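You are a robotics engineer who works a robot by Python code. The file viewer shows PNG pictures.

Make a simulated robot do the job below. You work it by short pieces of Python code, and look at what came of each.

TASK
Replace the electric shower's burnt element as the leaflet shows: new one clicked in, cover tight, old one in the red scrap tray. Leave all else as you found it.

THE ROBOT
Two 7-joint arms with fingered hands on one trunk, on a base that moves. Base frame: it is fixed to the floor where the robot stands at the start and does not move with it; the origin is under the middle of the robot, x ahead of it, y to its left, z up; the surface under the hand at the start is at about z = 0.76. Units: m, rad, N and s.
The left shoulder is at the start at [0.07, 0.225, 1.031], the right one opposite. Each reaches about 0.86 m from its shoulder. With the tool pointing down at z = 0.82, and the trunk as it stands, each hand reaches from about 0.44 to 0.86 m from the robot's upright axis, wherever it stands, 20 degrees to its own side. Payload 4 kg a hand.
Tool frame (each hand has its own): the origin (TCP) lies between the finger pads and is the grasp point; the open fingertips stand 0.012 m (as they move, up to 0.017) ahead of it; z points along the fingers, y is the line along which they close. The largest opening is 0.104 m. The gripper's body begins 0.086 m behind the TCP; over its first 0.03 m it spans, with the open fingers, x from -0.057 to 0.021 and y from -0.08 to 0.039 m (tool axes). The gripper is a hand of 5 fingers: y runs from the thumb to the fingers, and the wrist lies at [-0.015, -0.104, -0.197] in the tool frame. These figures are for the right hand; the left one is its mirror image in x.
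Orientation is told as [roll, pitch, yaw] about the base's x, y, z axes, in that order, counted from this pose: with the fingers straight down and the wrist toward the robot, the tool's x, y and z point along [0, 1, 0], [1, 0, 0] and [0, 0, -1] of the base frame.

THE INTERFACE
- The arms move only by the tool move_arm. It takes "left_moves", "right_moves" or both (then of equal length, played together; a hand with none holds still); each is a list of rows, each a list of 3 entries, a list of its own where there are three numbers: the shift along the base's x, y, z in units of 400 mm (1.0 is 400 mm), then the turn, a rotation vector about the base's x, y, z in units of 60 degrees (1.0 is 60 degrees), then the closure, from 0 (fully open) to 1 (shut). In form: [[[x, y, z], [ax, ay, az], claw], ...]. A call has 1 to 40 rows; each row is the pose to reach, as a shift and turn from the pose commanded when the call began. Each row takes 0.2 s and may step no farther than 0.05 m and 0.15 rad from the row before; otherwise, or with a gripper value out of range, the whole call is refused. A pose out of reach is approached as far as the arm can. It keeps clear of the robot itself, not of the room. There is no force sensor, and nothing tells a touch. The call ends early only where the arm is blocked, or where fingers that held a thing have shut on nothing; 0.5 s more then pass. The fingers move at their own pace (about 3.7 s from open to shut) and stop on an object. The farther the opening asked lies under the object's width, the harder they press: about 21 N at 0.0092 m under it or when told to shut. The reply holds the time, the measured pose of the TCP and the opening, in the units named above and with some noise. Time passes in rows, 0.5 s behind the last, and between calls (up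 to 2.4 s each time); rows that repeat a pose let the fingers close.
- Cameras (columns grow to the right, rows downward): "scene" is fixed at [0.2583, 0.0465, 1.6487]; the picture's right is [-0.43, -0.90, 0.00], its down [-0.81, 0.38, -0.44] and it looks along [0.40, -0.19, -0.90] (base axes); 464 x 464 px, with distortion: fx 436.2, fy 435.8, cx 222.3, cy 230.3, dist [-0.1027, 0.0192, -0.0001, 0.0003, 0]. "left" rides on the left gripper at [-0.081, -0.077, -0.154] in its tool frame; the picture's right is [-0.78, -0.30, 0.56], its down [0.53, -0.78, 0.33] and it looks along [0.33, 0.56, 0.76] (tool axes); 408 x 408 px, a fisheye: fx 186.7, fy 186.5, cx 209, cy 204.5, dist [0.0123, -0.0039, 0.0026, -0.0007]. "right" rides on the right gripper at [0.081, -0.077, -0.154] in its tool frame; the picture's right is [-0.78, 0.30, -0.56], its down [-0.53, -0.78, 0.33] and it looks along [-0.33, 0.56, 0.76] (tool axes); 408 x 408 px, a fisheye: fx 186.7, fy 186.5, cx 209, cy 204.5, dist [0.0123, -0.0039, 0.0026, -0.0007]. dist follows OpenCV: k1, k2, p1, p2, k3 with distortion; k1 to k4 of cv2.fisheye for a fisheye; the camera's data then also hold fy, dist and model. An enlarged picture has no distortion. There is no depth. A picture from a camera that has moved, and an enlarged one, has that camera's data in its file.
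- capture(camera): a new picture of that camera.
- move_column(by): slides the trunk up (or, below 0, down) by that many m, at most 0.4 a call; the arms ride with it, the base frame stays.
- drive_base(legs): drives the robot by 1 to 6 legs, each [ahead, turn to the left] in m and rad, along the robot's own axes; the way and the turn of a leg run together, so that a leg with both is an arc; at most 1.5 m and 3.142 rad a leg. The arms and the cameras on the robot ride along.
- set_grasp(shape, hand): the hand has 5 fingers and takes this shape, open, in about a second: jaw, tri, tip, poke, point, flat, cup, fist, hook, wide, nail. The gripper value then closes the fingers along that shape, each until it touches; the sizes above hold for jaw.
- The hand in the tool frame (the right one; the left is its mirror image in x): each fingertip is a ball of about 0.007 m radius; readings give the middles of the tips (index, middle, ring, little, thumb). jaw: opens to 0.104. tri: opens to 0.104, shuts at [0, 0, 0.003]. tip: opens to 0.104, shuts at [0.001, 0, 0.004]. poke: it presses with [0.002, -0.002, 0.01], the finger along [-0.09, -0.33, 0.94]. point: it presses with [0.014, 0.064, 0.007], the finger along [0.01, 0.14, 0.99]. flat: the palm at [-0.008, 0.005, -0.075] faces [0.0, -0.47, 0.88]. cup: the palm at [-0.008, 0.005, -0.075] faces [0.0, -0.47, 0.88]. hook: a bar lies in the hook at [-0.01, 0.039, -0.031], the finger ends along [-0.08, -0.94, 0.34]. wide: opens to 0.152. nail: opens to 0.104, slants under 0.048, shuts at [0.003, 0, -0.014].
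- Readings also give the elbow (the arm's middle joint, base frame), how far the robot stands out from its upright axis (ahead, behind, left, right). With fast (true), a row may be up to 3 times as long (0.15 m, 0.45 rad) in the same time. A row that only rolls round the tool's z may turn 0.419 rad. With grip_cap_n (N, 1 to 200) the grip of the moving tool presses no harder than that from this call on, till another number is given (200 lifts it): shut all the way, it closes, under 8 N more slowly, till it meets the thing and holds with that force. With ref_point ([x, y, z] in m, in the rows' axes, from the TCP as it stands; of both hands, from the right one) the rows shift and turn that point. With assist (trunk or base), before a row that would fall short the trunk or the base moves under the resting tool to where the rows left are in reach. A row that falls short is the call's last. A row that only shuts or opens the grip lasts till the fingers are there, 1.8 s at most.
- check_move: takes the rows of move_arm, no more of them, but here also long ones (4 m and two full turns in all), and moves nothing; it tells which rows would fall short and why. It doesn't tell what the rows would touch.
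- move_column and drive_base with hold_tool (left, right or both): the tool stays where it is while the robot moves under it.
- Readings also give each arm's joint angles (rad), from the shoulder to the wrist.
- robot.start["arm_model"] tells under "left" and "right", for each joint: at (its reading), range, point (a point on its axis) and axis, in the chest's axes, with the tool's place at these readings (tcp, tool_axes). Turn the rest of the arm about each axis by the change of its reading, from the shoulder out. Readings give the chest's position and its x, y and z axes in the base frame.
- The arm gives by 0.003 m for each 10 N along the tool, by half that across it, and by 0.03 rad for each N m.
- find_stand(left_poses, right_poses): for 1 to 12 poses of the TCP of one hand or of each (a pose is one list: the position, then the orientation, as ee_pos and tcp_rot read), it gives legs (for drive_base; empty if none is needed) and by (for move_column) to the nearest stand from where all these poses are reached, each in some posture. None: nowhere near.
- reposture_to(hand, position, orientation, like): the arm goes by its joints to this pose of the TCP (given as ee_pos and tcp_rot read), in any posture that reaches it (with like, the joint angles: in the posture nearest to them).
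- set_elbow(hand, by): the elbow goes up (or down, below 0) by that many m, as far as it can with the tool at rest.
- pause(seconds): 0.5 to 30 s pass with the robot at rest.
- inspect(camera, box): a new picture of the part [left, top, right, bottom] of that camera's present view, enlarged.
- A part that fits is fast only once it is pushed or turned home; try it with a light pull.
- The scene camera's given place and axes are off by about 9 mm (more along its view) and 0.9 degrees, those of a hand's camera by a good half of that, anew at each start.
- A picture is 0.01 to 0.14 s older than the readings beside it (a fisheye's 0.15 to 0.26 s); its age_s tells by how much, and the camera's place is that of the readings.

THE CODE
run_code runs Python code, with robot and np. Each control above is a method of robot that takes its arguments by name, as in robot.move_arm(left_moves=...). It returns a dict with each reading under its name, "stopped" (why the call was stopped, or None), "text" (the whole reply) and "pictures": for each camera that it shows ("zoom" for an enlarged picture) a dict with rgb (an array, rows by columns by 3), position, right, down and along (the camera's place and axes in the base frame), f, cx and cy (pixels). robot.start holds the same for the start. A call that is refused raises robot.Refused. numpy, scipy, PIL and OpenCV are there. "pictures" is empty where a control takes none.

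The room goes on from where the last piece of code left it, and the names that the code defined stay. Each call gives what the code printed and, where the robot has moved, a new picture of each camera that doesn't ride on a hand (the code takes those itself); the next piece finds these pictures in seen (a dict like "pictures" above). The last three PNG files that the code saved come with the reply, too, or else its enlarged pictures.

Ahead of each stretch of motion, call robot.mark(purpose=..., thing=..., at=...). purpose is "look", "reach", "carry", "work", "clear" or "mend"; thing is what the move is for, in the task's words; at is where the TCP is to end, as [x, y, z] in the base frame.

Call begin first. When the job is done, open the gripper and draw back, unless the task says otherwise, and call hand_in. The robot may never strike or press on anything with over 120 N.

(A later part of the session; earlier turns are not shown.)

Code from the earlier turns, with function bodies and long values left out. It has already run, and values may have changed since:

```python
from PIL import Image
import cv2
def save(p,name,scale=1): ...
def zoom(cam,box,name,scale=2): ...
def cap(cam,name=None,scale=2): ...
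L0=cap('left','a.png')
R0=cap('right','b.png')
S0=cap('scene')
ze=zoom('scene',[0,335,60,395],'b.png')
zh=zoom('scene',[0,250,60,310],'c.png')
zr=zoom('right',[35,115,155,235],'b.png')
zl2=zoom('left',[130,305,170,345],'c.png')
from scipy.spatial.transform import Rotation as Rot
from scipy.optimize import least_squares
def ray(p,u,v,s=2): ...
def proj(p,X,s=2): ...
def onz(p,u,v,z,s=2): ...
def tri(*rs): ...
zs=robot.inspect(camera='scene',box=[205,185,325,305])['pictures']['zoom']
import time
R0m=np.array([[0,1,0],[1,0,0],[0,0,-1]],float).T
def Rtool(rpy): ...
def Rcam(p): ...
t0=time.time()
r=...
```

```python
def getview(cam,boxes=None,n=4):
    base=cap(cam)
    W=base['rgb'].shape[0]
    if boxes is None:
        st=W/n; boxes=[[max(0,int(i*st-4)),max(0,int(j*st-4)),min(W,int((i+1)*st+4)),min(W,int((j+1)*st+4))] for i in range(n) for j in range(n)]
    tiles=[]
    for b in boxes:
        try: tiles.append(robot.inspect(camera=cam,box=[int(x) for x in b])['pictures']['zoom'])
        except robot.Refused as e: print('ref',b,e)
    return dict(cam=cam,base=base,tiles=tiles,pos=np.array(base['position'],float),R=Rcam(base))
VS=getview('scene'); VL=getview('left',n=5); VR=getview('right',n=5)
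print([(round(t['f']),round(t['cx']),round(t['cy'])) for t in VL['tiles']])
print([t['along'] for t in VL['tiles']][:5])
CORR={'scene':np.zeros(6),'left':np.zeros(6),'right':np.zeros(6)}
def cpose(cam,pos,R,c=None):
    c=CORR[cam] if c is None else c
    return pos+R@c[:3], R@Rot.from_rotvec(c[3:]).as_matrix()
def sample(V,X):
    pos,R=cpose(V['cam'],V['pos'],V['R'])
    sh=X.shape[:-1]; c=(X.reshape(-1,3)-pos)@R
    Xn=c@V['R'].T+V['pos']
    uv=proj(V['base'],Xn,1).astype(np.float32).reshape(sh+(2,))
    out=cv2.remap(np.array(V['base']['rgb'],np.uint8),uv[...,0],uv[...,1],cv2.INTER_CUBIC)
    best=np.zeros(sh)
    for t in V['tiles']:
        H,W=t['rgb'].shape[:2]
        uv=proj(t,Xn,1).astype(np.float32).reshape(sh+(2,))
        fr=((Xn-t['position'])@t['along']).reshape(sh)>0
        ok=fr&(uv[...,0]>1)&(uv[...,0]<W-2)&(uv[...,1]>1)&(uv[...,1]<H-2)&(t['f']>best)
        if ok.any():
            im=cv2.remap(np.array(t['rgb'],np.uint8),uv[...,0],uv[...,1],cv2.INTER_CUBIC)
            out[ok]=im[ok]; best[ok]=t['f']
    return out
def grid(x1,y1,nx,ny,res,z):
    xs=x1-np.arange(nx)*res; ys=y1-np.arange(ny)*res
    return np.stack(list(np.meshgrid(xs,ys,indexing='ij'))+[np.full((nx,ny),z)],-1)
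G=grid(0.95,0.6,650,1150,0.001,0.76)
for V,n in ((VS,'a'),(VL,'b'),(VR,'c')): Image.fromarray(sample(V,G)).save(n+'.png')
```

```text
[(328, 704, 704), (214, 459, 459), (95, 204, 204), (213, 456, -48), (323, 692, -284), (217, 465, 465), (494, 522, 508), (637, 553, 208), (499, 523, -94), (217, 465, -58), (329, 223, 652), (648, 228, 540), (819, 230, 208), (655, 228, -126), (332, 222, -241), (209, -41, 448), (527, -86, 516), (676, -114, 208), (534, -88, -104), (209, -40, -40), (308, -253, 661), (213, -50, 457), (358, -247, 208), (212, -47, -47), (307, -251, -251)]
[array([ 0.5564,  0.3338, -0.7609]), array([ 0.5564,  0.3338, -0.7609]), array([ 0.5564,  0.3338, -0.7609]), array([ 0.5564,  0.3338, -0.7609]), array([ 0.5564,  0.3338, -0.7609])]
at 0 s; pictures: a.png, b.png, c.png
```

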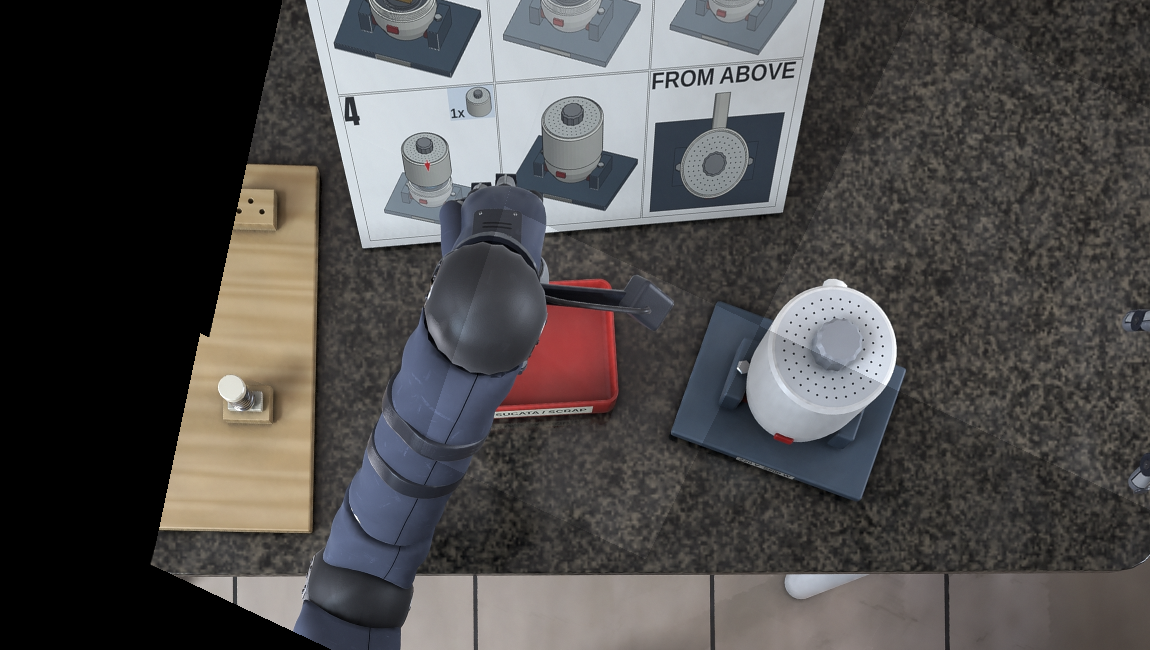

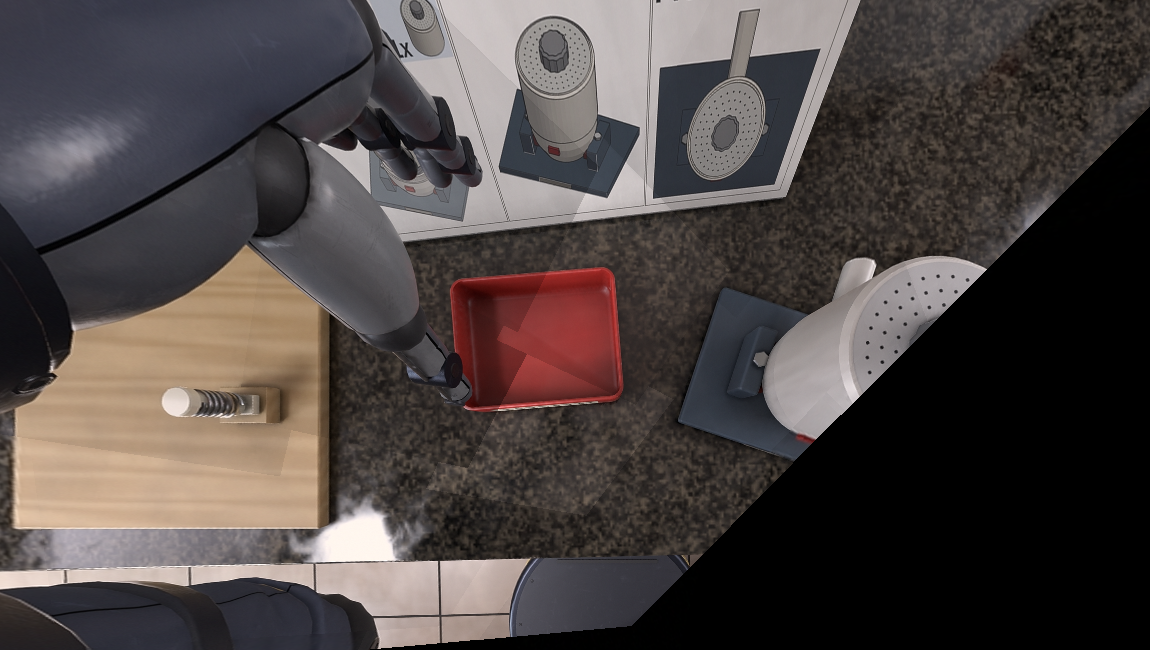

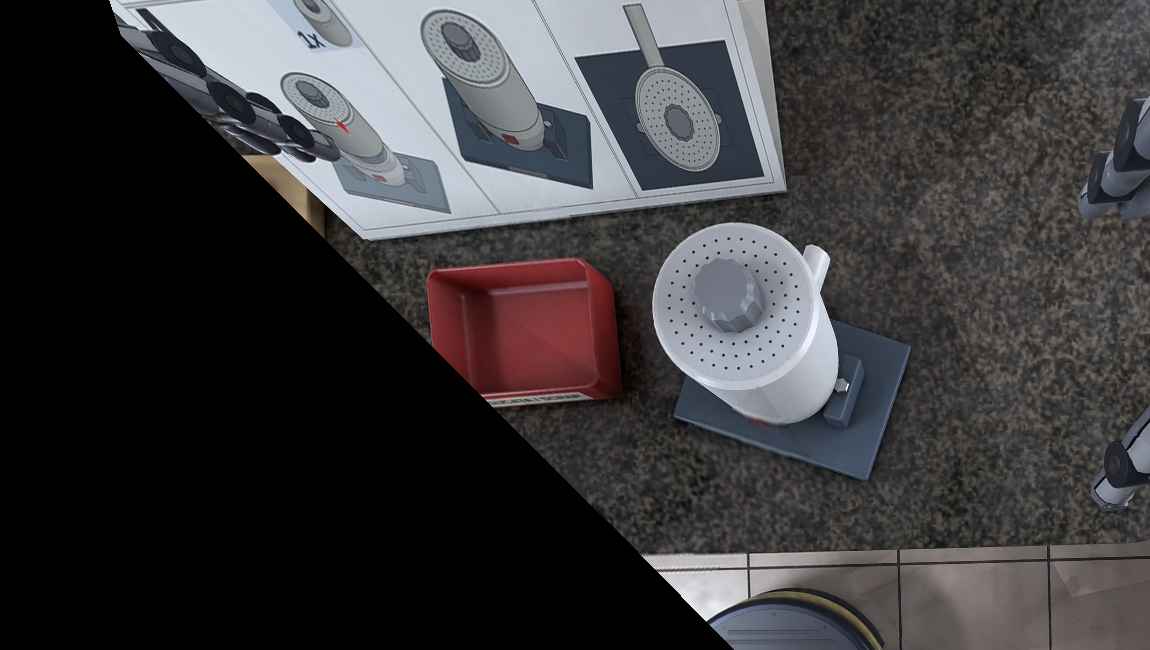

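```python
ZT=0.76
def bp(im):
    g=np.log(cv2.cvtColor(im,cv2.COLOR_RGB2GRAY).astype(np.float32)+8)
    d=cv2.GaussianBlur(g,(0,0),1.0)-cv2.GaussianBlur(g,(0,0),5)
    return d/np.sqrt(cv2.GaussianBlur(d*d,(0,0),8)+1e-3)
def tmask(im):
    f=cv2.GaussianBlur(im,(0,0),2).astype(np.float32); m=f.mean(2)
    return (m>20)&(m<110)&(f[...,2]<f[...,0]*1.18)&(f[...,0]<f[...,1]*1.35)
def camdir(V,X):
    pos,R=cpose(V['cam'],V['pos'],V['R']); c=(np.atleast_2d(X)-pos)@R; return c/np.linalg.norm(c,axis=1,keepdims=True)
def match(A,B,srch=28,hp=16,step=24,thr=0.65):
    x1,y1,res=0.95,0.6,0.001
    G=grid(x1,y1,600,1150,res,ZT)
    ia,ib=sample(A,G),sample(B,G); a,b=bp(ia),bp(ib); ma,mb=tmask(ia),tmask(ib)
    XA=[];XB=[]
    for i in range(hp+srch,600-hp-srch,step):
        for j in range(hp+srch,1150-hp-srch,step):
            if ma[i-hp:i+hp+1,j-hp:j+hp+1].mean()<0.95: continue
            c=cv2.matchTemplate(b[i-hp-srch:i+hp+srch+1,j-hp-srch:j+hp+srch+1],a[i-hp:i+hp+1,j-hp:j+hp+1],cv2.TM_CCOEFF_NORMED)
            k,l=np.unravel_index(c.argmax(),c.shape)
            if c[k,l]<thr or min(k,l)==0 or max(k,l)==2*srch: continue
            dk=0.5*(c[k-1,l]-c[k+1,l])/(c[k-1,l]-2*c[k,l]+c[k+1,l]); dl=0.5*(c[k,l-1]-c[k,l+1])/(c[k,l-1]-2*c[k,l]+c[k,l+1])
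            i2,j2=i+k-srch,j+l-srch
            if mb[i2-hp:i2+hp+1,j2-hp:j2+hp+1].mean()<0.9: continue
            XA.append([x1-i*res,y1-j*res,ZT]);XB.append([x1-(i2+dk)*res,y1-(j2+dl)*res,ZT])
    if not XA: return None
    return dict(A=A,B=B,da=camdir(A,np.array(XA)),db=camdir(B,np.array(XB)),XA=np.array(XA),XB=np.array(XB))
M=[match(VS,VL),match(VS,VR),match(VL,VR)]
for m in M: print(len(m['XA']),np.median(m['XB']-m['XA'],0),np.std(m['XB']-m['XA'],0))
def solve(M,extra=None,verbose=True):
    global ZT
    cams=['scene','left','right']
    def hit(V,d,C,z):
        pos,R=cpose(V['cam'],V['pos'],V['R'],C[V['cam']]); D=d@R.T; return pos+D*((z-pos[2])/D[:,2])[:,None]
    def f(x,parts=False):
        C={c:x[6*i:6*i+6] for i,c in enumerate(cams)}; z=x[18]
        r=[((hit(m['A'],m['da'],C,z)-hit(m['B'],m['db'],C,z))[:,:2]/0.0005).ravel() for m in M]
        if parts: return r
        r=[np.sign(q)*np.sqrt(2*np.log1p(q*q/2)) for q in r]
        r+= [C['scene'][:3]/np.array([.005,.005,.009]),C['scene'][3:]/0.01,C['left'][:3]/.003,C['left'][3:]/.006,C['right'][:3]/.003,C['right'][3:]/.006,[(z-0.76)/0.01]]
        if extra: r.append(extra(C))
        return np.concatenate(r)
    s=least_squares(f,np.concatenate([CORR[c] for c in cams]+[[ZT]]),x_scale=0.001)
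    for i,c in enumerate(cams): CORR[c]=s.x[6*i:6*i+6]
    ZT=s.x[18]
    sd=np.sqrt(np.diag(np.linalg.inv(s.jac.T@s.jac)))
    if verbose: print(CORR,ZT); print(sd); print([round(np.median(np.abs(q))*0.5,3) for q in f(s.x,True)])
solve(M)
M=[match(VS,VL,8),match(VS,VR,8),match(VL,VR,8)]
print([len(m['XA']) for m in M])
solve(M)
```

```text
198 [ 0.0161 -0.0017  0.    ] [0.0047 0.0048 0.    ]
218 [ 0.0236 -0.0107  0.    ] [0.0043 0.0024 0.    ]
126 [ 0.0066 -0.0066  0.    ] [0.0031 0.0021 0.    ]
{'scene': array([-0.0062,  0.0044,  0.0093,  0.0198,  0.0066, -0.0217]), 'left': array([ 0.0013, -0.0012, -0.0023,  0.0031, -0.0022,  0.0007]), 'right': array([ 0.0005, -0.0007, -0.    , -0.0088, -0.0022, -0.002 ])} 0.756060186856936
[0.0023 0.002  0.0057 0.0006 0.0018 0.0033 0.0021 0.0021 0.0023 0.0021 0.0013 0.0028 0.0023 0.0023 0.0021 0.0021 0.0013 0.0028 0.0039]
[np.float64(0.055), np.float64(0.086), np.float64(0.099)]
[187, 275, 132]
{'scene': array([-0.0063,  0.0044,  0.0087,  0.0197,  0.0067, -0.0218]), 'left': array([ 0.0012, -0.0011, -0.0022,  0.0031, -0.0021,  0.0006]), 'right': array([ 0.0007, -0.0006, -0.    , -0.009 , -0.0022, -0.0021])} 0.7556146229050343
[0.0023 0.002  0.0057 0.0006 0.0018 0.0033 0.0021 0.0021 0.0023 0.0021 0.0013 0.0028 0.0023 0.0023 0.0021 0.0021 0.0013 0.0028 0.0039]
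[np.float64(0.041), np.float64(0.066), np.float64(0.081)]
at 0 s; pictures: none, as the robot has not moved
```

```python
def fix(p,cam):
    pos,R=cpose(cam,np.array(p['position'],float),Rcam(p)); q=dict(p); q.update(position=pos,right=R[:,0],down=R[:,1],along=R[:,2]); return q
a,b=fix(zs,'scene'),fix(zr,'right'); e,l2=fix(ze,'scene'),fix(zl2,'left')
print('knob',tri(ray(a,499,328),ray(b,495,298)))
print('plate FL',tri(ray(a,118,826),ray(b,168,380)))
print('plate FR',tri(ray(a,832,762),ray(b,519,720)))
print('plate BR',tri(ray(a,743,322),ray(b,748,563)))
print('leaflet corner',tri(ray(a,142,62),ray(b,703,284)))
print('el top',tri(ray(e,250,388),ray(l2,302,400)))
print('holder corner',tri(ray(e,577,490),ray(l2,635,406)))
print('holder corner',tri(ray(e,522,259),ray(l2,611,168)))
print('holder corner',tri(ray(e,250,628),ray(l2,463,474)))
print('holder low',tri(ray(e,609,503),ray(l2,691,386)))
print('leaflet top R',tri(ray(fix(S0,'scene'),188,68,1),ray(fix(R0,'right'),392,68)))
print('leaflet top L', onz(fix(L0,'left'),148,299,0.98))
def ortho(V,cx,cy,z,half=0.08,res=0.00025,marks=True):
    n=int(2*half/res); im=sample(V,grid(cx+half,cy+half,n,n,res,z)).copy()
    if marks:
        cv2.drawMarker(im,(n//2,n//2),(0,255,0),cv2.MARKER_CROSS,20,1)
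        for k in range(0,n,int(round(0.01/res))):
            cv2.line(im,(k,0),(k,8),(255,255,0),1);cv2.line(im,(0,k),(8,k),(255,255,0),1)
    return im
VS['tiles']+= [zs,ze,zh]; VL['tiles']+=[zl2]
Image.fromarray(np.hstack([ortho(VS,0.56,-0.19,0.912),ortho(VR,0.56,-0.19,0.912)])).save('a.png')
Image.fromarray(np.hstack([ortho(VS,0.56,-0.19,0.892),ortho(VR,0.56,-0.19,0.892)])).save('b.png')
```

```text
knob (array([ 0.5637, -0.1951,  0.9121]), [0.0003, 0.0003])
plate FL (array([ 0.5303, -0.0794,  0.7664]), [0.0001, 0.0001])
plate FR (array([ 0.4674, -0.2675,  0.7663]), [0.0004, 0.0004])
plate BR (array([ 0.5969, -0.3116,  0.7662]), [0.0007, 0.0007])
leaflet corner (array([ 0.7557, -0.1887,  0.7593]), [0.0007, 0.0007])
el top (array([0.5437, 0.3338, 0.8235]), [0.0002, 0.0002])
holder corner (array([0.528 , 0.3119, 0.7796]), [0.0001, 0.0001])
holder corner (array([0.5612, 0.3117, 0.7794]), [0.0, 0.0])
holder corner (array([0.5282, 0.3557, 0.7788]), [0.0, 0.0])
holder low (array([0.5281, 0.3119, 0.7677]), [0.0, 0.0])
leaflet top R (array([ 0.9   , -0.1721,  1.0262]), [0.0008, 0.0008])
leaflet top L [1.2743 0.5531 0.98  ]
at 0 s; pictures: a.png, b.png
```

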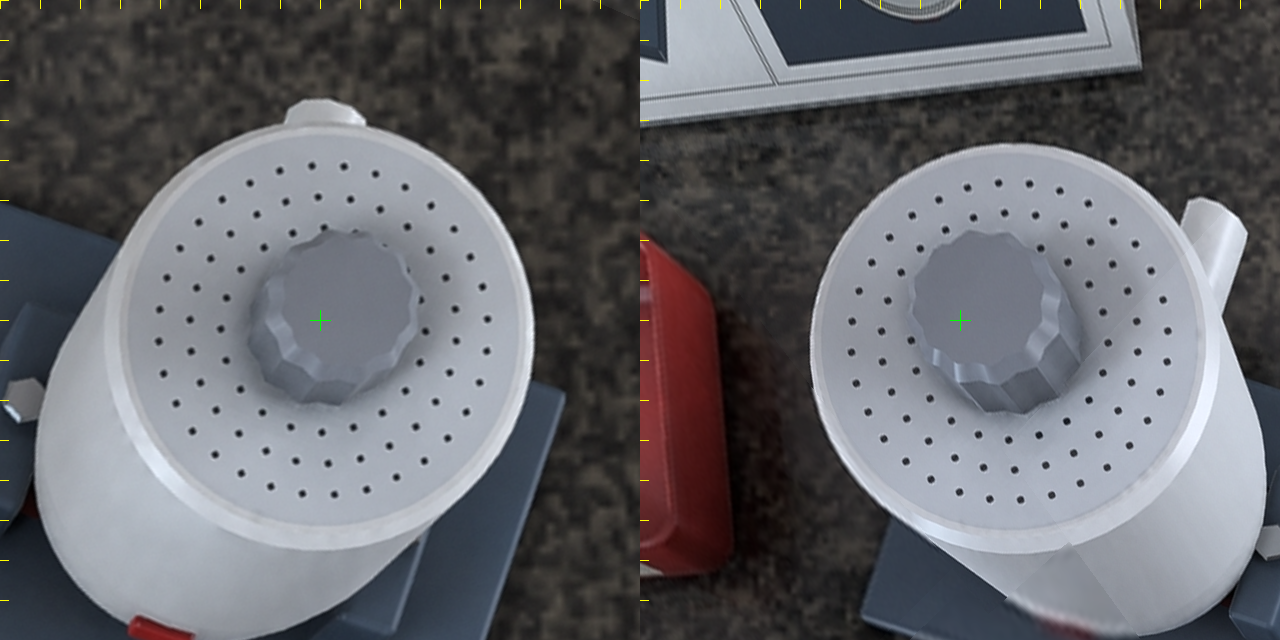

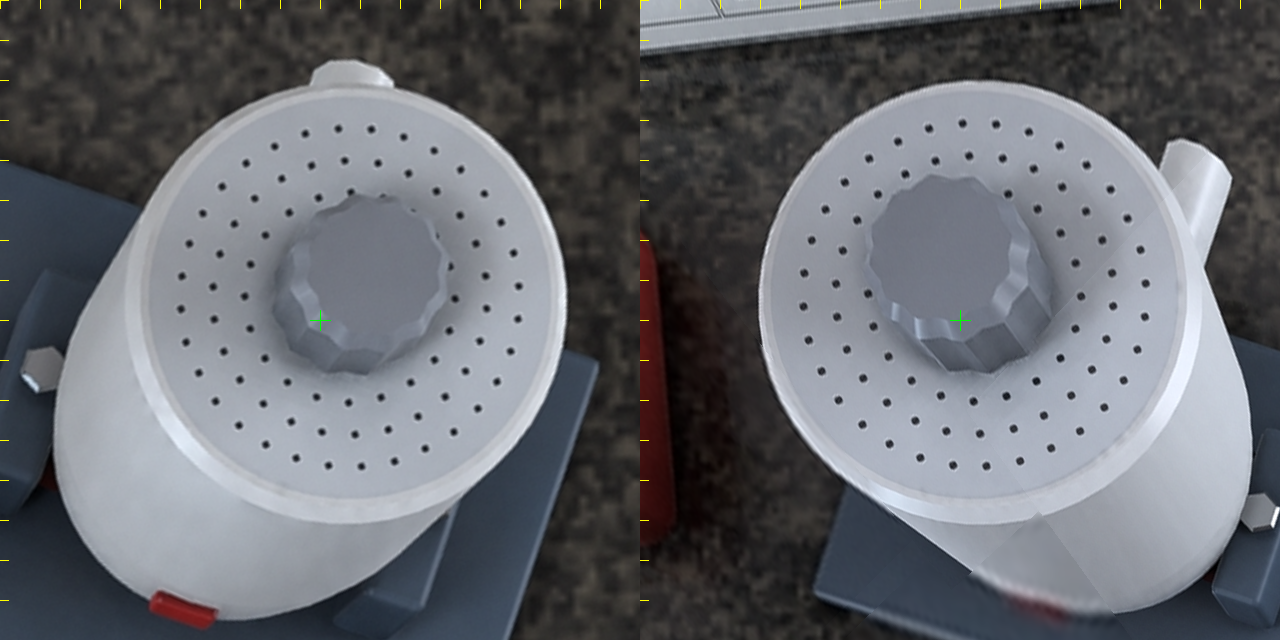

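```python
ST=dict(robot.start)
CMD={h:dict(p=np.array(ST[h+'_ee_pos'],float),R=Rot.from_euler('xyz',ST[h+'_tcp_rot']),c=0.0) for h in ('left','right')}
def Y(deg): return Rot.from_euler('z',deg,degrees=True)
def row(h,p,R,c):
    return [((np.array(p)-CMD[h]['p'])/0.4).tolist(),((R*CMD[h]['R'].inv()).as_rotvec()/np.radians(60)).tolist(),float(c)]
K=np.array([0.5636,-0.1958,0.915])
for sgn in (1,-1):
    rows=[row('right',K+[0,0,0.05],Y(0),0),row('right',K,Y(0),0)]+[row('right',K,Y(sgn*a),0) for a in range(10,180,10)]
    print(robot.check_move(right_moves=rows)['text'])
for sgn in (1,-1):
    rows=[row('left',K+[0,0,0.05],Y(-20),0),row('left',K,Y(-20),0)]+[row('left',K,Y(-20+sgn*a),0) for a in range(10,160,10)]
    print(robot.check_move(left_moves=rows)['text'])
```

```text
right hand would fall short: row 7, 8, 9, 10, 11, 12, 13, 14, 15, 16, 17, 18, 19 (row 7: joint 7 at its end (1 is at the shoulder); short by 0.0 m and 0.175 rad; another posture of the arm reaches the last pose; with assist the robot looks for a place from which the rows are in reach)
right fingertips at the last pose, as now bent (base frame): [[0.506, -0.191, 0.912], [0.508, -0.174, 0.911], [0.51, -0.158, 0.915], [0.515, -0.143, 0.934], [0.622, -0.206, 0.913]]
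every row is in reach
right fingertips at the last pose, as now bent (base frame): [[0.508, -0.211, 0.912], [0.504, -0.195, 0.911], [0.501, -0.178, 0.915], [0.5, -0.163, 0.934], [0.622, -0.185, 0.913]]
left hand would fall short: row 6, 7, 8, 9, 10, 11, 12, 13, 14, 15, 16, 17 (row 6: the arm would meet the robot's body; short by 0.0 m and 0.087 rad; no clear posture reaches the last pose from here; with assist the robot looks for a place from which the rows are in reach)
left fingertips at the last pose, as now bent (base frame): [[0.532, -0.147, 0.912], [0.518, -0.158, 0.911], [0.504, -0.168, 0.915], [0.495, -0.18, 0.934], [0.602, -0.241, 0.913]]
left hand would fall short: row 12, 13, 14, 15, 16, 17 (row 12: the arm would meet the robot's body; short by 0.0 m and 0.209 rad; no clear posture reaches the last pose from here; it does with the base 0.2 m ahead and 0.0 to the left; with assist the robot looks for a place from which the rows are in reach)
left fingertips at the last pose, as now bent (base frame): [[0.506, -0.2, 0.912], [0.508, -0.217, 0.911], [0.51, -0.234, 0.915], [0.516, -0.248, 0.934], [0.622, -0.185, 0.913]]
at 0 s; pictures: scene
```

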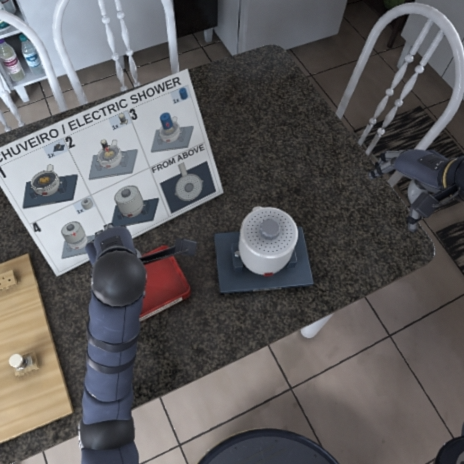

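```python
AM=robot.start['arm_model']
def fk(h,q,chest=np.array([0,0,1.0312])):
    m=AM[h]; R=np.eye(3); t=np.zeros(3); pts=[]
    for i in range(7):
        p=np.array(m['point'][i]); a=np.array(m['axis'][i]); a=a/np.linalg.norm(a)
        pts.append(R@p+t+chest)
        Ri=Rot.from_rotvec(a*(q[i]-m['at'][i])).as_matrix(); ti=p-Ri@p
        t=R@ti+t; R=R@Ri
    return R@np.array(m['tcp'])+t+chest, R@np.array(m['tool_axes']).T, np.array(pts)
def ik(h,p,R,q0,chest=np.array([0,0,1.0312])):
    rg=np.array(AM[h]['range']); Rt=R.as_matrix()@R0m
    def f(q):
        P,Q,_=fk(h,q,chest); return np.r_[(P-p)*1000,Rot.from_matrix(Q@Rt.T).as_rotvec()*200,(q-q0)*1]
    s=least_squares(f,np.clip(q0,rg[:,0]+1e-4,rg[:,1]-1e-4),bounds=(rg[:,0],rg[:,1])); return s.x,np.linalg.norm(s.fun[:6])
q=np.array(ST['right_joint angles'])
for s in np.linspace(0,1,6): q,e=ik('right',CMD['right']['p']*(1-s)+K*s,Y(0),q)
q0=q.copy()
for a in list(range(0,-300,-20)):
    q,e=ik('right',K,Y(a),q); pts=fk('right',q)[2]; print(a,q.round(2),round(e,1),pts[3].round(2),pts[5].round(2))
rows=[row('right',K+[0,0,0.05],Y(0),0),row('right',K,Y(0),0)]
for a in range(10,300,10):
    r_=row('right',K,Y(0),0); r_[1]=[0,0,-a/60]; rows.append(r_)
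print(robot.check_move(right_moves=rows)['text'])
```

```text
0 [ 1.18  0.71 -0.78  1.93 -2.26  1.77 -2.3 ] 0.0 [ 0.32 -0.43  0.94] [ 0.46 -0.21  1.11]
-20 [ 1.21  0.62 -0.84  1.91 -2.42  1.98 -2.  ] 0.0 [ 0.33 -0.4   0.95] [ 0.46 -0.17  1.11]
-40 [ 1.49  0.64 -1.22  1.84 -2.23  2.01 -1.51] 0.0 [ 0.35 -0.41  1.02] [ 0.47 -0.14  1.11]
-60 [ 1.74  0.57 -1.55  1.71 -1.98  2.01 -1.1 ] 0.0 [ 0.35 -0.39  1.08] [ 0.5  -0.11  1.11]
-80 [ 1.89  0.46 -1.77  1.55 -1.73  2.01 -0.78] 0.0 [ 0.36 -0.35  1.12] [ 0.53 -0.1   1.11]
-100 [ 1.96  0.36 -1.94  1.37 -1.48  2.01 -0.53] 0.0 [ 0.36 -0.32  1.15] [ 0.57 -0.09  1.11]
-120 [ 2.    0.27 -2.1   1.18 -1.22  2.01 -0.32] 0.0 [ 0.37 -0.3   1.16] [ 0.6  -0.1   1.11]
-140 [ 2.02  0.19 -2.26  1.01 -0.94  2.01 -0.13] 0.0 [ 0.37 -0.27  1.16] [ 0.63 -0.12  1.11]
-160 [ 2.02  0.15 -2.43  0.87 -0.66  2.01  0.08] 0.0 [ 0.37 -0.26  1.16] [ 0.66 -0.15  1.11]
-180 [ 2.    0.18 -2.43  0.8  -0.5   2.    0.37] 0.0 [ 0.37 -0.27  1.15] [ 0.67 -0.18  1.11]
-200 [ 2.01  0.25 -2.44  0.82 -0.35  1.9   0.68] 0.0 [ 0.37 -0.29  1.15] [ 0.67 -0.22  1.11]
-220 [ 2.06  0.34 -2.47  0.93 -0.23  1.73  0.96] 0.0 [ 0.36 -0.32  1.17] [ 0.65 -0.25  1.11]
-240 [ 2.14  0.43 -2.53  1.09 -0.14  1.49  1.22] 0.0 [ 0.34 -0.35  1.18] [ 0.63 -0.28  1.11]
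-260 [ 2.23  0.52 -2.57  1.28 -0.12  1.22  1.49] 0.0 [ 0.31 -0.38  1.2 ] [ 0.6  -0.3   1.11]
-280 [ 2.32  0.62 -2.57  1.46 -0.22  0.94  1.84] 0.0 [ 0.28 -0.41  1.21] [ 0.56 -0.3   1.11]
every row is in reach
right fingertips at the last pose, as now bent (base frame): [[0.578, -0.139, 0.912], [0.594, -0.144, 0.911], [0.61, -0.15, 0.915], [0.624, -0.157, 0.934], [0.544, -0.251, 0.913]]
at 0 s; pictures: scene
```

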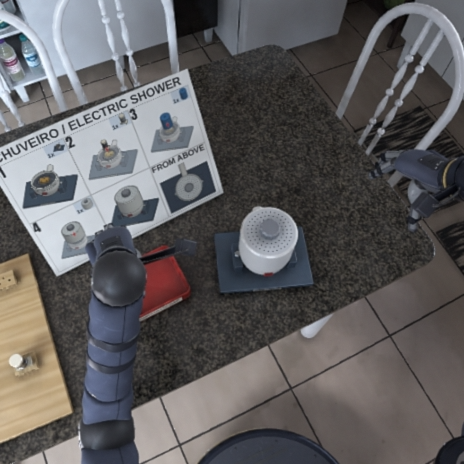

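```python
def ik2(h,p,R,q0,chest):
    rg=np.array(AM[h]['range']); Rt=R.as_matrix()@R0m; mid=rg.mean(1); hw=(rg[:,1]-rg[:,0])/2
    def f(q):
        P,Q,_=fk(h,q,chest); return np.r_[(P-p)*1000,Rot.from_matrix(Q@Rt.T).as_rotvec()*200,(q-q0)*1,0.5*((q-mid)/hw)**6]
    s=least_squares(f,np.clip(q0,rg[:,0]+1e-4,rg[:,1]-1e-4),bounds=(rg[:,0],rg[:,1])); return s.x,np.linalg.norm(s.fun[:6])
for dz in (0,0.12,0.24):
    ch=np.array([0,0,1.0312+dz]); q=np.array(ST['right_joint angles'])
    for s in np.linspace(0,1,6): q,e=ik2('right',(CMD['right']['p']+[0,0,dz])*(1-s)+K*s,Y(0),q,ch)
    print('dz',dz)
    for a in range(0,-421,-10):
        q,e=ik2('right',K,Y(a),q,ch)
        if a%40==0: print(a,q.round(2),round(e,1),fk('right',q,ch)[2][3].round(2))
    q=np.array(ST['left_joint angles'])
    for P,yw in (((0.564,-0.196,0.86),-18),((0.564,-0.196,0.86),-45),((0.544,0.334,0.815),0)):
        for _ in range(3): q,e=ik2('left',np.array(P),Y(yw),q,ch)
        print(' left',P,yw,q.round(2),round(e,1),fk('left',q,ch)[2][3].round(2))
rows=[row('right',K+[0,0,0.05],Y(0),0),row('right',K,Y(0),0)]
for a in range(15,460,15):
    r_=row('right',K,Y(0),0); r_[1]=[0,0,-a/60]; rows.append(r_)
print(robot.check_move(right_moves=rows)['text'])
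```

```text
dz 0
0 [ 1.32  0.79 -0.98  1.93 -2.16  1.65 -2.22] 0.0 [ 0.31 -0.45  0.98]
-40 [ 1.6   0.66 -1.36  1.84 -2.14  1.93 -1.45] 0.0 [ 0.34 -0.41  1.04]
-80 [ 1.97  0.44 -1.9   1.55 -1.64  1.92 -0.77] 0.0 [ 0.35 -0.35  1.15]
-120 [ 2.07  0.22 -2.24  1.18 -1.11  1.93 -0.36] 0.0 [ 0.36 -0.28  1.18]
-160 [ 2.02  0.15 -2.42  0.87 -0.66  2.01  0.08] 0.0 [ 0.37 -0.26  1.16]
-200 [ 1.97  0.29 -2.3   0.82 -0.46  1.93  0.73] 0.0 [ 0.37 -0.31  1.14]
-240 [ 2.01  0.55 -2.18  1.09 -0.43  1.54  1.39] 0.0 [ 0.34 -0.38  1.14]
-280 [ 2.12  0.77 -2.18  1.46 -0.61  1.04  2.09] 0.0 [ 0.29 -0.44  1.15]
-320 [ 2.45  0.71 -2.57  1.78 -0.88  0.54  3.  ] 0.3 [ 0.25 -0.43  1.22]
-360 [ 2.35  0.71 -2.57  1.57 -0.6   0.61  3.  ] 110.6 [ 0.26 -0.43  1.2 ]
-400 [ 2.35  0.47 -2.34  1.84  1.52 -1.27  1.9 ] 0.0 [ 0.29 -0.36  1.23]
 left (0.564, -0.196, 0.86) -18 [ 1.18 -0.31 -0.95  1.22  0.39 -1.62  0.77] 0.0 [0.36 0.11 0.92]
 left (0.564, -0.196, 0.86) -45 [ 1.23 -0.2  -0.98  1.22  0.74 -1.41  0.35] 0.0 [0.38 0.14 0.93]
 left (0.544, 0.334, 0.815) 0 [ 0.58  0.91 -0.31  1.96  0.82 -1.52  0.49] 0.0 [0.2  0.48 0.87]
dz 0.12
0 [ 1.01  0.8  -0.98  1.95 -2.41  1.48 -2.2 ] 0.0 [ 0.28 -0.45  1.03]
-40 [ 1.2   0.65 -1.23  1.86 -2.48  1.88 -1.47] 0.0 [ 0.33 -0.41  1.06]
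-80 [ 1.57  0.48 -1.69  1.57 -1.98  1.96 -0.71] 0.0 [ 0.37 -0.36  1.15]
-120 [ 1.75  0.29 -2.03  1.21 -1.39  1.89 -0.22] 0.0 [ 0.39 -0.3   1.2 ]
-160 [ 1.75  0.23 -2.17  0.9  -0.95  1.9   0.19] 0.0 [ 0.39 -0.28  1.2 ]
-200 [ 1.72  0.35 -2.13  0.86 -0.68  1.77  0.74] 0.0 [ 0.38 -0.32  1.19]
-240 [ 1.75  0.59 -2.06  1.12 -0.61  1.39  1.35] 0.0 [ 0.35 -0.39  1.19]
-280 [ 1.84  0.81 -2.11  1.49 -0.75  0.87  2.04] 0.0 [ 0.3  -0.45  1.2 ]
-320 [ 2.17  0.72 -2.57  1.76 -1.04  0.33  3.  ] 9.0 [ 0.29 -0.43  1.28]
-360 [ 2.08  0.76 -2.57  1.63 -0.65  0.3   3.  ] 104.8 [ 0.29 -0.44  1.26]
-400 [ 2.06  0.48 -2.34  1.86  1.23 -1.23  2.12] 0.0 [ 0.34 -0.36  1.28]
 left (0.564, -0.196, 0.86) -18 [ 0.93 -0.3  -0.99  1.17  0.2  -1.42  0.76] 0.0 [0.33 0.11 0.97]
 left (0.564, -0.196, 0.86) -45 [ 1.   -0.18 -1.03  1.18  0.58 -1.23  0.3 ] 0.0 [0.35 0.15 0.99]
 left (0.544, 0.334, 0.815) 0 [ 0.34  0.86 -0.36  1.86  0.65 -1.23  0.48] 0.0 [0.16 0.47 0.95]
dz 0.24
0 [ 0.78  0.77 -1.04  1.84 -2.63  1.24 -2.17] 0.0 [ 0.25 -0.44  1.1 ]
-40 [ 0.96  0.61 -1.26  1.74 -2.7   1.69 -1.44] 0.0 [ 0.3  -0.4   1.12]
-80 [ 1.19  0.44 -1.5   1.46 -2.34  1.92 -0.77] 0.0 [ 0.36 -0.35  1.16]
-120 [ 1.37  0.29 -1.74  1.07 -1.79  1.91 -0.24] 0.0 [ 0.38 -0.3   1.2 ]
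-160 [ 1.41  0.21 -1.87  0.72 -1.32  1.87  0.16] 0.0 [ 0.39 -0.27  1.21]
-200 [ 1.4   0.3  -1.85  0.67 -1.    1.74  0.68] 0.0 [ 0.39 -0.3   1.21]
-240 [ 1.39  0.56 -1.79  0.98 -0.86  1.35  1.29] 0.0 [ 0.35 -0.38  1.22]
-280 [ 1.43  0.79 -1.85  1.37 -0.95  0.8   1.98] 0.0 [ 0.31 -0.45  1.23]
-320 [ 1.86  0.66 -2.57  1.64 -1.13  0.12  3.  ] 10.8 [ 0.33 -0.42  1.33]
-360 [ 1.89  0.54 -2.57  1.84  0.64 -0.68  1.93] 0.0 [ 0.35 -0.38  1.35]
-400 [ 1.63  0.53 -2.16  1.74  0.9  -1.31  2.17] 0.0 [ 0.36 -0.38  1.28]
 left (0.564, -0.196, 0.86) -18 [ 0.78 -0.31 -1.03  0.95  0.08 -1.13  0.78] 0.0 [0.29 0.11 1.06]
 left (0.564, -0.196, 0.86) -45 [ 0.86 -0.21 -1.1   0.95  0.52 -0.95  0.24] 0.0 [0.32 0.14 1.07]
 left (0.544, 0.334, 0.815) 0 [ 0.31  0.85 -0.61  1.63  0.54 -0.89  0.58] 0.0 [0.16 0.47 1.06]
Traceback (most recent call last):
  File "code13", line 20, in <module>
    print(robot.check_move(right_moves=rows)['text'])
          ~~~~~~~~~~~~~~~~^^^^^^^^^^^^^^^^^^
Refused: -6.75 is not a number from -6.66667 to 6.66667
at 0 s; pictures: none, as the robot has not moved
```

```python
CMD['left'].update(p=np.array([0.5991,0.0722,0.9092]),R=Rot.identity(),yaw=0.0,tilt=np.zeros(3))
CMD['right'].update(p=np.array([0.488,-0.3895,1.003]),R=Rot.identity(),yaw=0.0,tilt=np.zeros(3))
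def upd(r,show=('left','right')):
    ST.update({k:v for k,v in r.items() if k!='pictures'})
    print('t',r.get('t'),'stopped:',r['stopped'])
    for h in show: print(' ',h,r[h+'_ee_pos'],r[h+'_tcp_rot'],'w',r[h+'_width'],'cmd',CMD[h]['p'],round(CMD[h]['yaw'],1),'q',r[h+'_joint angles'])
    return r
def RR(yaw,tilt): return Rot.from_rotvec(tilt)*Y(yaw)
def mkrows(h,states):
    rows=[];prev=np.zeros(3)
    for s in states:
        rv=(RR(s[3],[s[5],s[6],0])*CMD[h]['R'].inv()).as_rotvec(); a=np.linalg.norm(rv)
        if a>1e-6:
            rv=min([rv/a*(a+2*np.pi*k) for k in (-1,0,1)],key=lambda v:np.linalg.norm(v-prev))
        prev=rv
        rows.append([((s[:3]-CMD[h]['p'])/0.4).tolist(),(rv/np.radians(60)).tolist(),float(np.clip(s[4],0,1))])
    return rows
def cur(h): c=CMD[h]; return np.r_[c['p'],c['yaw'],c['c'],c['tilt'][:2]]
def W(h,p=None,yaw=None,c=None,tilt=None,base=None):
    s=(cur(h) if base is None else base).copy()
    if p is not None: s[:3]=p
    if yaw is not None: s[3]=yaw
    if c is not None: s[4]=c
    if tilt is not None: s[5:7]=tilt[:2]
    return s
from scipy.interpolate import PchipInterpolator
def path(h,wps,v=0.04,w=7.5,n=None,ramp=0.2):
    P=np.array([cur(h)]+list(wps))
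    d=np.diff(P,axis=0); L=np.maximum(np.maximum(np.linalg.norm(d[:,:3],axis=1)/v,np.hypot(d[:,3],np.degrees(np.linalg.norm(d[:,5:7],axis=1)))/w),0.3)
    s=np.r_[0,np.cumsum(L)]; f=PchipInterpolator(s/s[-1],P)
    def gen(n):
        t=(np.arange(n)+0.5)/n; sp=np.minimum(1,np.minimum(t,1-t)/ramp+0.15) if ramp else np.ones(n)
        return f(np.cumsum(sp)/sp.sum())
    if n: return gen(n)
    n=1
    while True:
        S=gen(n); d=np.diff(np.vstack([P[0],S]),axis=0)
        if np.linalg.norm(d[:,:3],axis=1).max()<=v*1.1 and np.hypot(d[:,3],np.degrees(np.linalg.norm(d[:,5:7],axis=1))).max()<=w*1.1: return S
        n+=1
def go(check=False,kw={},**paths):
    args={h+'_moves':mkrows(h,S) for h,S in paths.items()}
    if check: print(robot.check_move(**args)['text']); return
    r=robot.move_arm(**args,**kw)
    for h,S in paths.items():
        s=S[-1]; CMD[h].update(p=s[:3].copy(),yaw=s[3],c=s[4],tilt=np.r_[s[5:7],0],R=RR(s[3],np.r_[s[5:7],0]))
    upd(r,tuple(paths))
    if r['stopped']: print('STOPPED',r['text'])
    return r
robot.mark(purpose='reach',thing='shower cover knob',at=[0.5636,-0.1958,0.915])
r=robot.move_column(by=0.12)
for h in CMD: CMD[h]['p']=CMD[h]['p']+[0,0,0.12]
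upd(r)
r=upd(robot.set_grasp(shape='tri',hand='right')); print(r['text'])
PR=path('right',[W('right',[0.5636,-0.1958,0.95],-280,0.38)],n=40,ramp=0.12)
PL=path('left',[W('left',[0.57,0.17,1.0],0,0)],n=40)
print(np.abs(np.diff(PR[:,3])).max())
go(check=True,right=PR,left=PL)
```

```text
t 2.0 stopped: None
  left [0.5996, 0.0724, 1.0287] [0.001, 0.002, 0.0] w 0.1036 cmd [0.5991 0.0722 1.0292] 0.0 q [0.967, -0.021, -0.41, 1.7, 0.119, -2.002, 0.447]
  right [0.4894, -0.3905, 1.1228] [0.0, 0.0, 0.0] w 0.1035 cmd [ 0.488  -0.3895  1.123 ] 0.0 q [1.133, 1.22, -0.449, 1.923, -1.841, 1.735, -2.651]
t 3.0 stopped: None
  left [0.5985, 0.0717, 1.0281] [0.001, 0.002, 0.0] w 0.1036 cmd [0.5991 0.0722 1.0292] 0.0 q [0.969, -0.021, -0.41, 1.698, 0.119, -2.002, 0.447]
  right [0.4882, -0.3902, 1.1219] [0.0, 0.0, 0.0] w 0.1024 cmd [ 0.488  -0.3895  1.123 ] 0.0 q [1.134, 1.218, -0.449, 1.923, -1.841, 1.737, -2.651]
t: 3.0
left_ee_pos: [0.5985, 0.0717, 1.0281]
left_tcp_rot: [0.001, 0.002, 0.0]
left_width: 0.1036
left_shape: jaw
left_fingertips: [[-0.0062, 0.0576, 0.0025], [0.0111, 0.0598, 0.0032], [0.0275, 0.0606, -0.0001], [0.0431, 0.0569, -0.0194], [-0.0008, -0.0588, 0.0024]]
left_joint angles: [0.969, -0.021, -0.41, 1.698, 0.119, -2.002, 0.447]
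left_elbow: [0.3525, 0.211, 0.9776]
right_ee_pos: [0.4882, -0.3902, 1.1219]
right_tcp_rot: [0.0, 0.0, 0.0]
right_width: 0.1024
right_shape: tri
right_fingertips: [[0.0084, 0.0575, 0.0026], [-0.0084, 0.0598, 0.0031], [-0.0246, -0.0074, -0.0497], [-0.0361, -0.0084, -0.0552], [0.0003, -0.0587, 0.0021]]
right_joint angles: [1.134, 1.218, -0.449, 1.923, -1.841, 1.737, -2.651]
right_elbow: [0.1869, -0.5304, 1.113]
trunk travel left (down, up): [-0.646, 0.294]
robot x, y, heading: [-0.0016, 0.0024, -0.002]
stands out: [0.675, 0.27, 0.308, 0.608]
chest position: [0.0003, -0.0006, 1.1503]
chest axes: [[1.0, 0.0, -0.0001], [0.0, 1.0, 0.0002], [0.0001, -0.0002, 1.0]]
7.664233576642374
every row is in reach
left fingertips at the last pose, as now bent (base frame): [[0.628, 0.164, 0.997], [0.629, 0.181, 0.996], [0.63, 0.198, 1.0], [0.627, 0.213, 1.019], [0.511, 0.17, 0.998]]
right fingertips at the last pose, as now bent (base frame): [[0.566, -0.137, 0.947], [0.583, -0.139, 0.946], [0.587, -0.208, 1.0], [0.598, -0.211, 1.006], [0.554, -0.254, 0.948]]
at 3 s; pictures: scene
```

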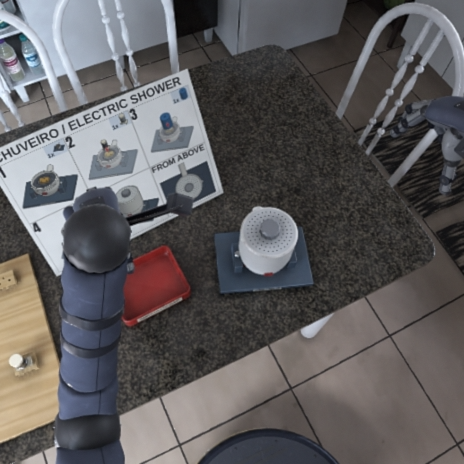

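```python
VL1=getview('left',n=5); VR1=getview('right',n=5)
robot.mark(purpose='reach',thing='shower cover knob',at=[0.5636,-0.1958,0.95])
r=go(right=PR,left=PL); print(r['text'])
VL2=getview('left',n=5); VR2=getview('right',n=5)
save(VL2['base'],'a.png',2); save(VR2['base'],'b.png',2)
```

```text
t 11.4 stopped: None
  right [0.5641, -0.1953, 0.9485] [0.004, 0.002, 1.396] w 0.0638 cmd [ 0.5636 -0.1958  0.95  ] -280.0 q [1.976, 0.78, -2.215, 1.496, -0.637, 0.887, 2.014]
  left [0.5705, 0.1688, 0.9997] [0.001, 0.002, 0.0] w 0.1036 cmd [0.57 0.17 1.  ] 0.0 q [0.932, 0.45, -0.538, 1.916, 0.559, -1.897, 0.66]
t: 11.4
left_ee_pos: [0.5705, 0.1688, 0.9997]
left_tcp_rot: [0.001, 0.002, 0.0]
left_width: 0.1036
left_shape: jaw
left_fingertips: [[-0.0062, 0.0576, 0.0025], [0.0111, 0.0598, 0.0032], [0.0275, 0.0606, -0.0001], [0.0431, 0.0569, -0.0194], [-0.0008, -0.0588, 0.0024]]
left_joint angles: [0.932, 0.45, -0.538, 1.916, 0.559, -1.897, 0.66]
left_elbow: [0.3223, 0.3591, 0.9877]
right_ee_pos: [0.5641, -0.1953, 0.9485]
right_tcp_rot: [0.004, 0.002, 1.396]
right_width: 0.0638
right_shape: tri
right_fingertips: [[0.009, 0.0377, 0.0037], [-0.009, 0.0383, 0.0045], [-0.0254, -0.0075, -0.0559], [-0.0364, -0.0079, -0.0621], [0.0002, -0.0395, 0.0026]]
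right_joint angles: [1.976, 0.78, -2.215, 1.496, -0.637, 0.887, 2.014]
right_elbow: [0.3011, -0.4453, 1.2372]
left joints allow a turn about the tool's z of: [3.491, -2.443]
right joints allow a turn about the tool's z of: [0.524, -5.585]
trunk travel left (down, up): [-0.646, 0.294]
robot x, y, heading: [-0.0016, 0.0024, -0.002]
stands out: [0.647, 0.27, 0.434, 0.525]
chest position: [0.0004, -0.0003, 1.1504]
chest axes: [[1.0, 0.0, -0.0001], [0.0, 1.0, -0.0001], [0.0001, 0.0001, 1.0]]
at 11 s; pictures: scene, a.png, b.png
```

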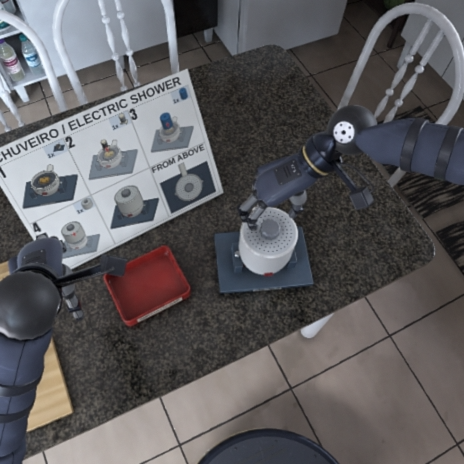

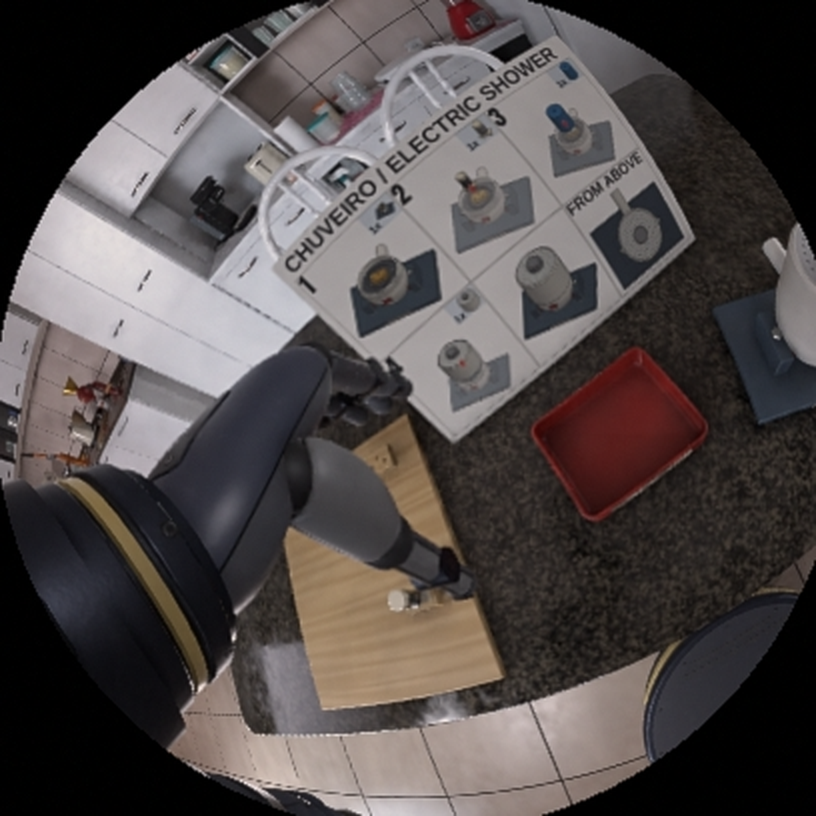

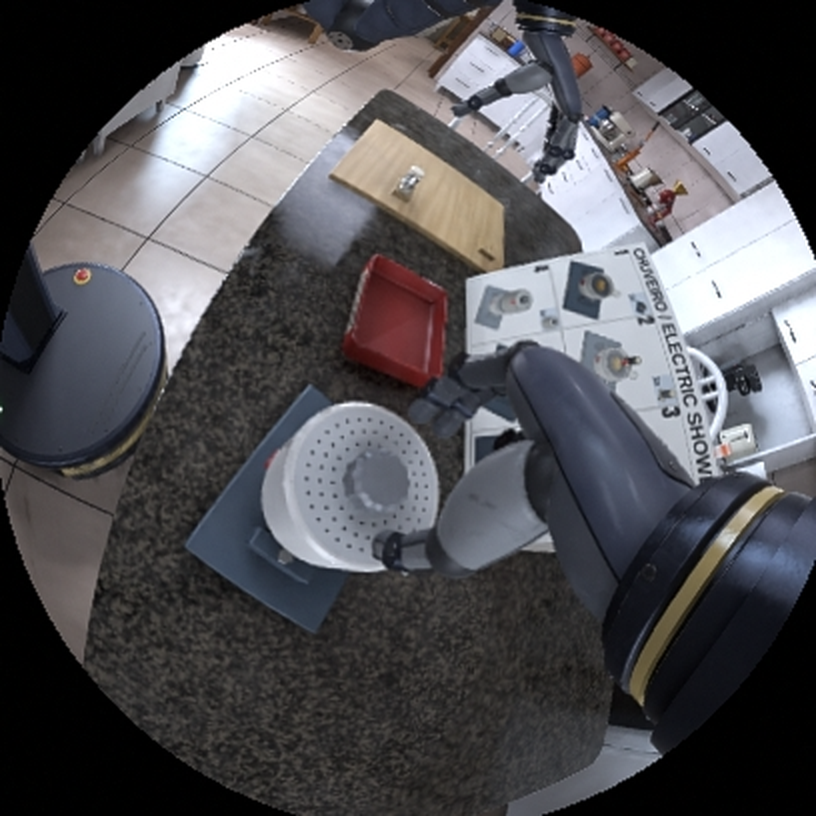

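```python
def vpose(V,C=None,off=None):
    pos,R=cpose(V['cam'],V['pos'],V['R'],None if C is None else C[V['cam']])
    off=V.get('off',np.zeros(6)) if off is None else off
    return pos+off[:3],Rot.from_rotvec(off[3:]).as_matrix()@R
def sample(V,X):
    pos,R=vpose(V)
    sh=X.shape[:-1]; c=(X.reshape(-1,3)-pos)@R
    Xn=c@V['R'].T+V['pos']
    uv=proj(V['base'],Xn,1).astype(np.float32).reshape(sh+(2,))
    out=cv2.remap(np.array(V['base']['rgb'],np.uint8),uv[...,0],uv[...,1],cv2.INTER_CUBIC)
    best=np.zeros(sh)
    for t in V['tiles']:
        H,Wd=t['rgb'].shape[:2]
        uv=proj(t,Xn,1).astype(np.float32).reshape(sh+(2,))
        fr=((Xn-t['position'])@t['along']).reshape(sh)>0
        ok=fr&(uv[...,0]>1)&(uv[...,0]<Wd-2)&(uv[...,1]>1)&(uv[...,1]<H-2)&(t['f']>best)
        if ok.any():
            im=cv2.remap(np.array(t['rgb'],np.uint8),uv[...,0],uv[...,1],cv2.INTER_CUBIC)
            out[ok]=im[ok]; best[ok]=t['f']
    return out
def camdir(V,X):
    pos,R=vpose(V); c=(np.atleast_2d(X)-pos)@R; return c/np.linalg.norm(c,axis=1,keepdims=True)
def vfix(V,p):
    pos,R=vpose(V); q=dict(p); q.update(position=pos,right=R[:,0],down=R[:,1],along=R[:,2]); return q
def solve(M,verbose=True):
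    global ZT
    cams=['scene','left','right']; Vs=[]
    for m in M:
        for V in (m['A'],m['B']):
            if V['cam']!='scene' and not any(V is U for U in Vs): Vs.append(V)
    idx={id(V):i for i,V in enumerate(Vs)}
    def hit(V,d,C,z,O):
        pos,R=vpose(V,C,O[idx[id(V)]] if id(V) in idx else np.zeros(6)); D=d@R.T; return pos+D*((z-pos[2])/D[:,2])[:,None]
    def f(x,parts=False):
        C={c:x[6*i:6*i+6] for i,c in enumerate(cams)}; z=x[18]; O=x[19:].reshape(-1,6)
        r=[((hit(m['A'],m['da'],C,z,O)-hit(m['B'],m['db'],C,z,O))[:,:2]/0.0003).ravel() for m in M]
        if parts: return r
        r=[np.sign(q)*np.sqrt(2*np.log1p(q*q/2)) for q in r]
        r+= [C['scene'][:3]/np.array([.005,.005,.009]),C['scene'][3:]/0.015,C['left'][:3]/.003,C['left'][3:]/.006,C['right'][:3]/.003,C['right'][3:]/.006,[(z-0.76)/0.01],(O[:,:3]/0.0005).ravel(),(O[:,3:]/0.0005).ravel()]
        return np.concatenate(r)
    s=least_squares(f,np.concatenate([CORR[c] for c in cams]+[[ZT]]+[V.get('off',np.zeros(6)) for V in Vs]),x_scale=0.001)
    for i,c in enumerate(cams): CORR[c]=s.x[6*i:6*i+6]
    ZT=s.x[18]
    for i,V in enumerate(Vs): V['off']=s.x[19+6*i:25+6*i]
    sd=np.sqrt(np.diag(np.linalg.inv(s.jac.T@s.jac)))
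    if verbose:
        print(CORR,ZT); print(sd[:19]); print([float(round(np.median(np.abs(q))*0.3,3)) for q in f(s.x,True)]); print(s.x[19:].reshape(-1,6)[-6:]*1000)
VS2=getview('scene')
M+=[match(VS2,V,8) for V in (VL1,VR1,VL2,VR2)]
print([len(m['XA']) for m in M])
solve(M)
def look(V,X,half,name=None,scale=2):
    uv=proj(vfix(V,V['base']),np.array(X),1)[0]; Wd=V['base']['rgb'].shape[0]
    u=int(np.clip(round(uv[0]),half,Wd-half));v=int(np.clip(round(uv[1]),half,Wd-half))
    z=robot.inspect(camera=V['cam'],box=[u-half,v-half,u+half,v+half])['pictures']['zoom']; V['tiles'].append(z)
    if name: save(z,name,scale)
    return z
look(VR2,K,50,'b.png')
Image.fromarray(np.hstack([ortho(V,0.5636,-0.1958,0.897,0.06) for V in (VS,VR,VR2)])).save('a.png')
```

```text
[187, 275, 132, 207, 245, 189, 221]
{'scene': array([-0.0073,  0.0064,  0.0067,  0.0193,  0.0078, -0.0199]), 'left': array([ 0.0009,  0.0006, -0.0032,  0.0051, -0.0011,  0.0032]), 'right': array([-0.0008,  0.001 , -0.0014, -0.0099, -0.0028, -0.0018])} 0.7552858562851478
[0.0011 0.0011 0.0024 0.0002 0.0014 0.0028 0.0013 0.0012 0.0017 0.0018 0.0011 0.0024 0.0012 0.0008 0.0016 0.0018 0.0011 0.0024 0.0023]
[0.04, 0.065, 0.085, 0.047, 0.08, 0.044, 0.057]
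[[-0.2753  0.5949 -0.2998 -0.0472  0.3852  1.197 ]
 [-0.308   0.475   0.5509 -0.2208 -0.5831 -1.5287]
 [ 0.4233  0.2376 -0.2236  0.3884 -0.1167 -0.6239]
 [ 0.3584 -0.4132 -0.3224 -0.5446 -1.1021 -0.241 ]
 [-0.2153 -0.8722  0.5718 -0.3346 -0.293  -0.6071]
 [ 0.0283 -0.1059 -0.2196 -1.5925  1.0451  1.749 ]]
at 11 s; pictures: b.png, a.png
```

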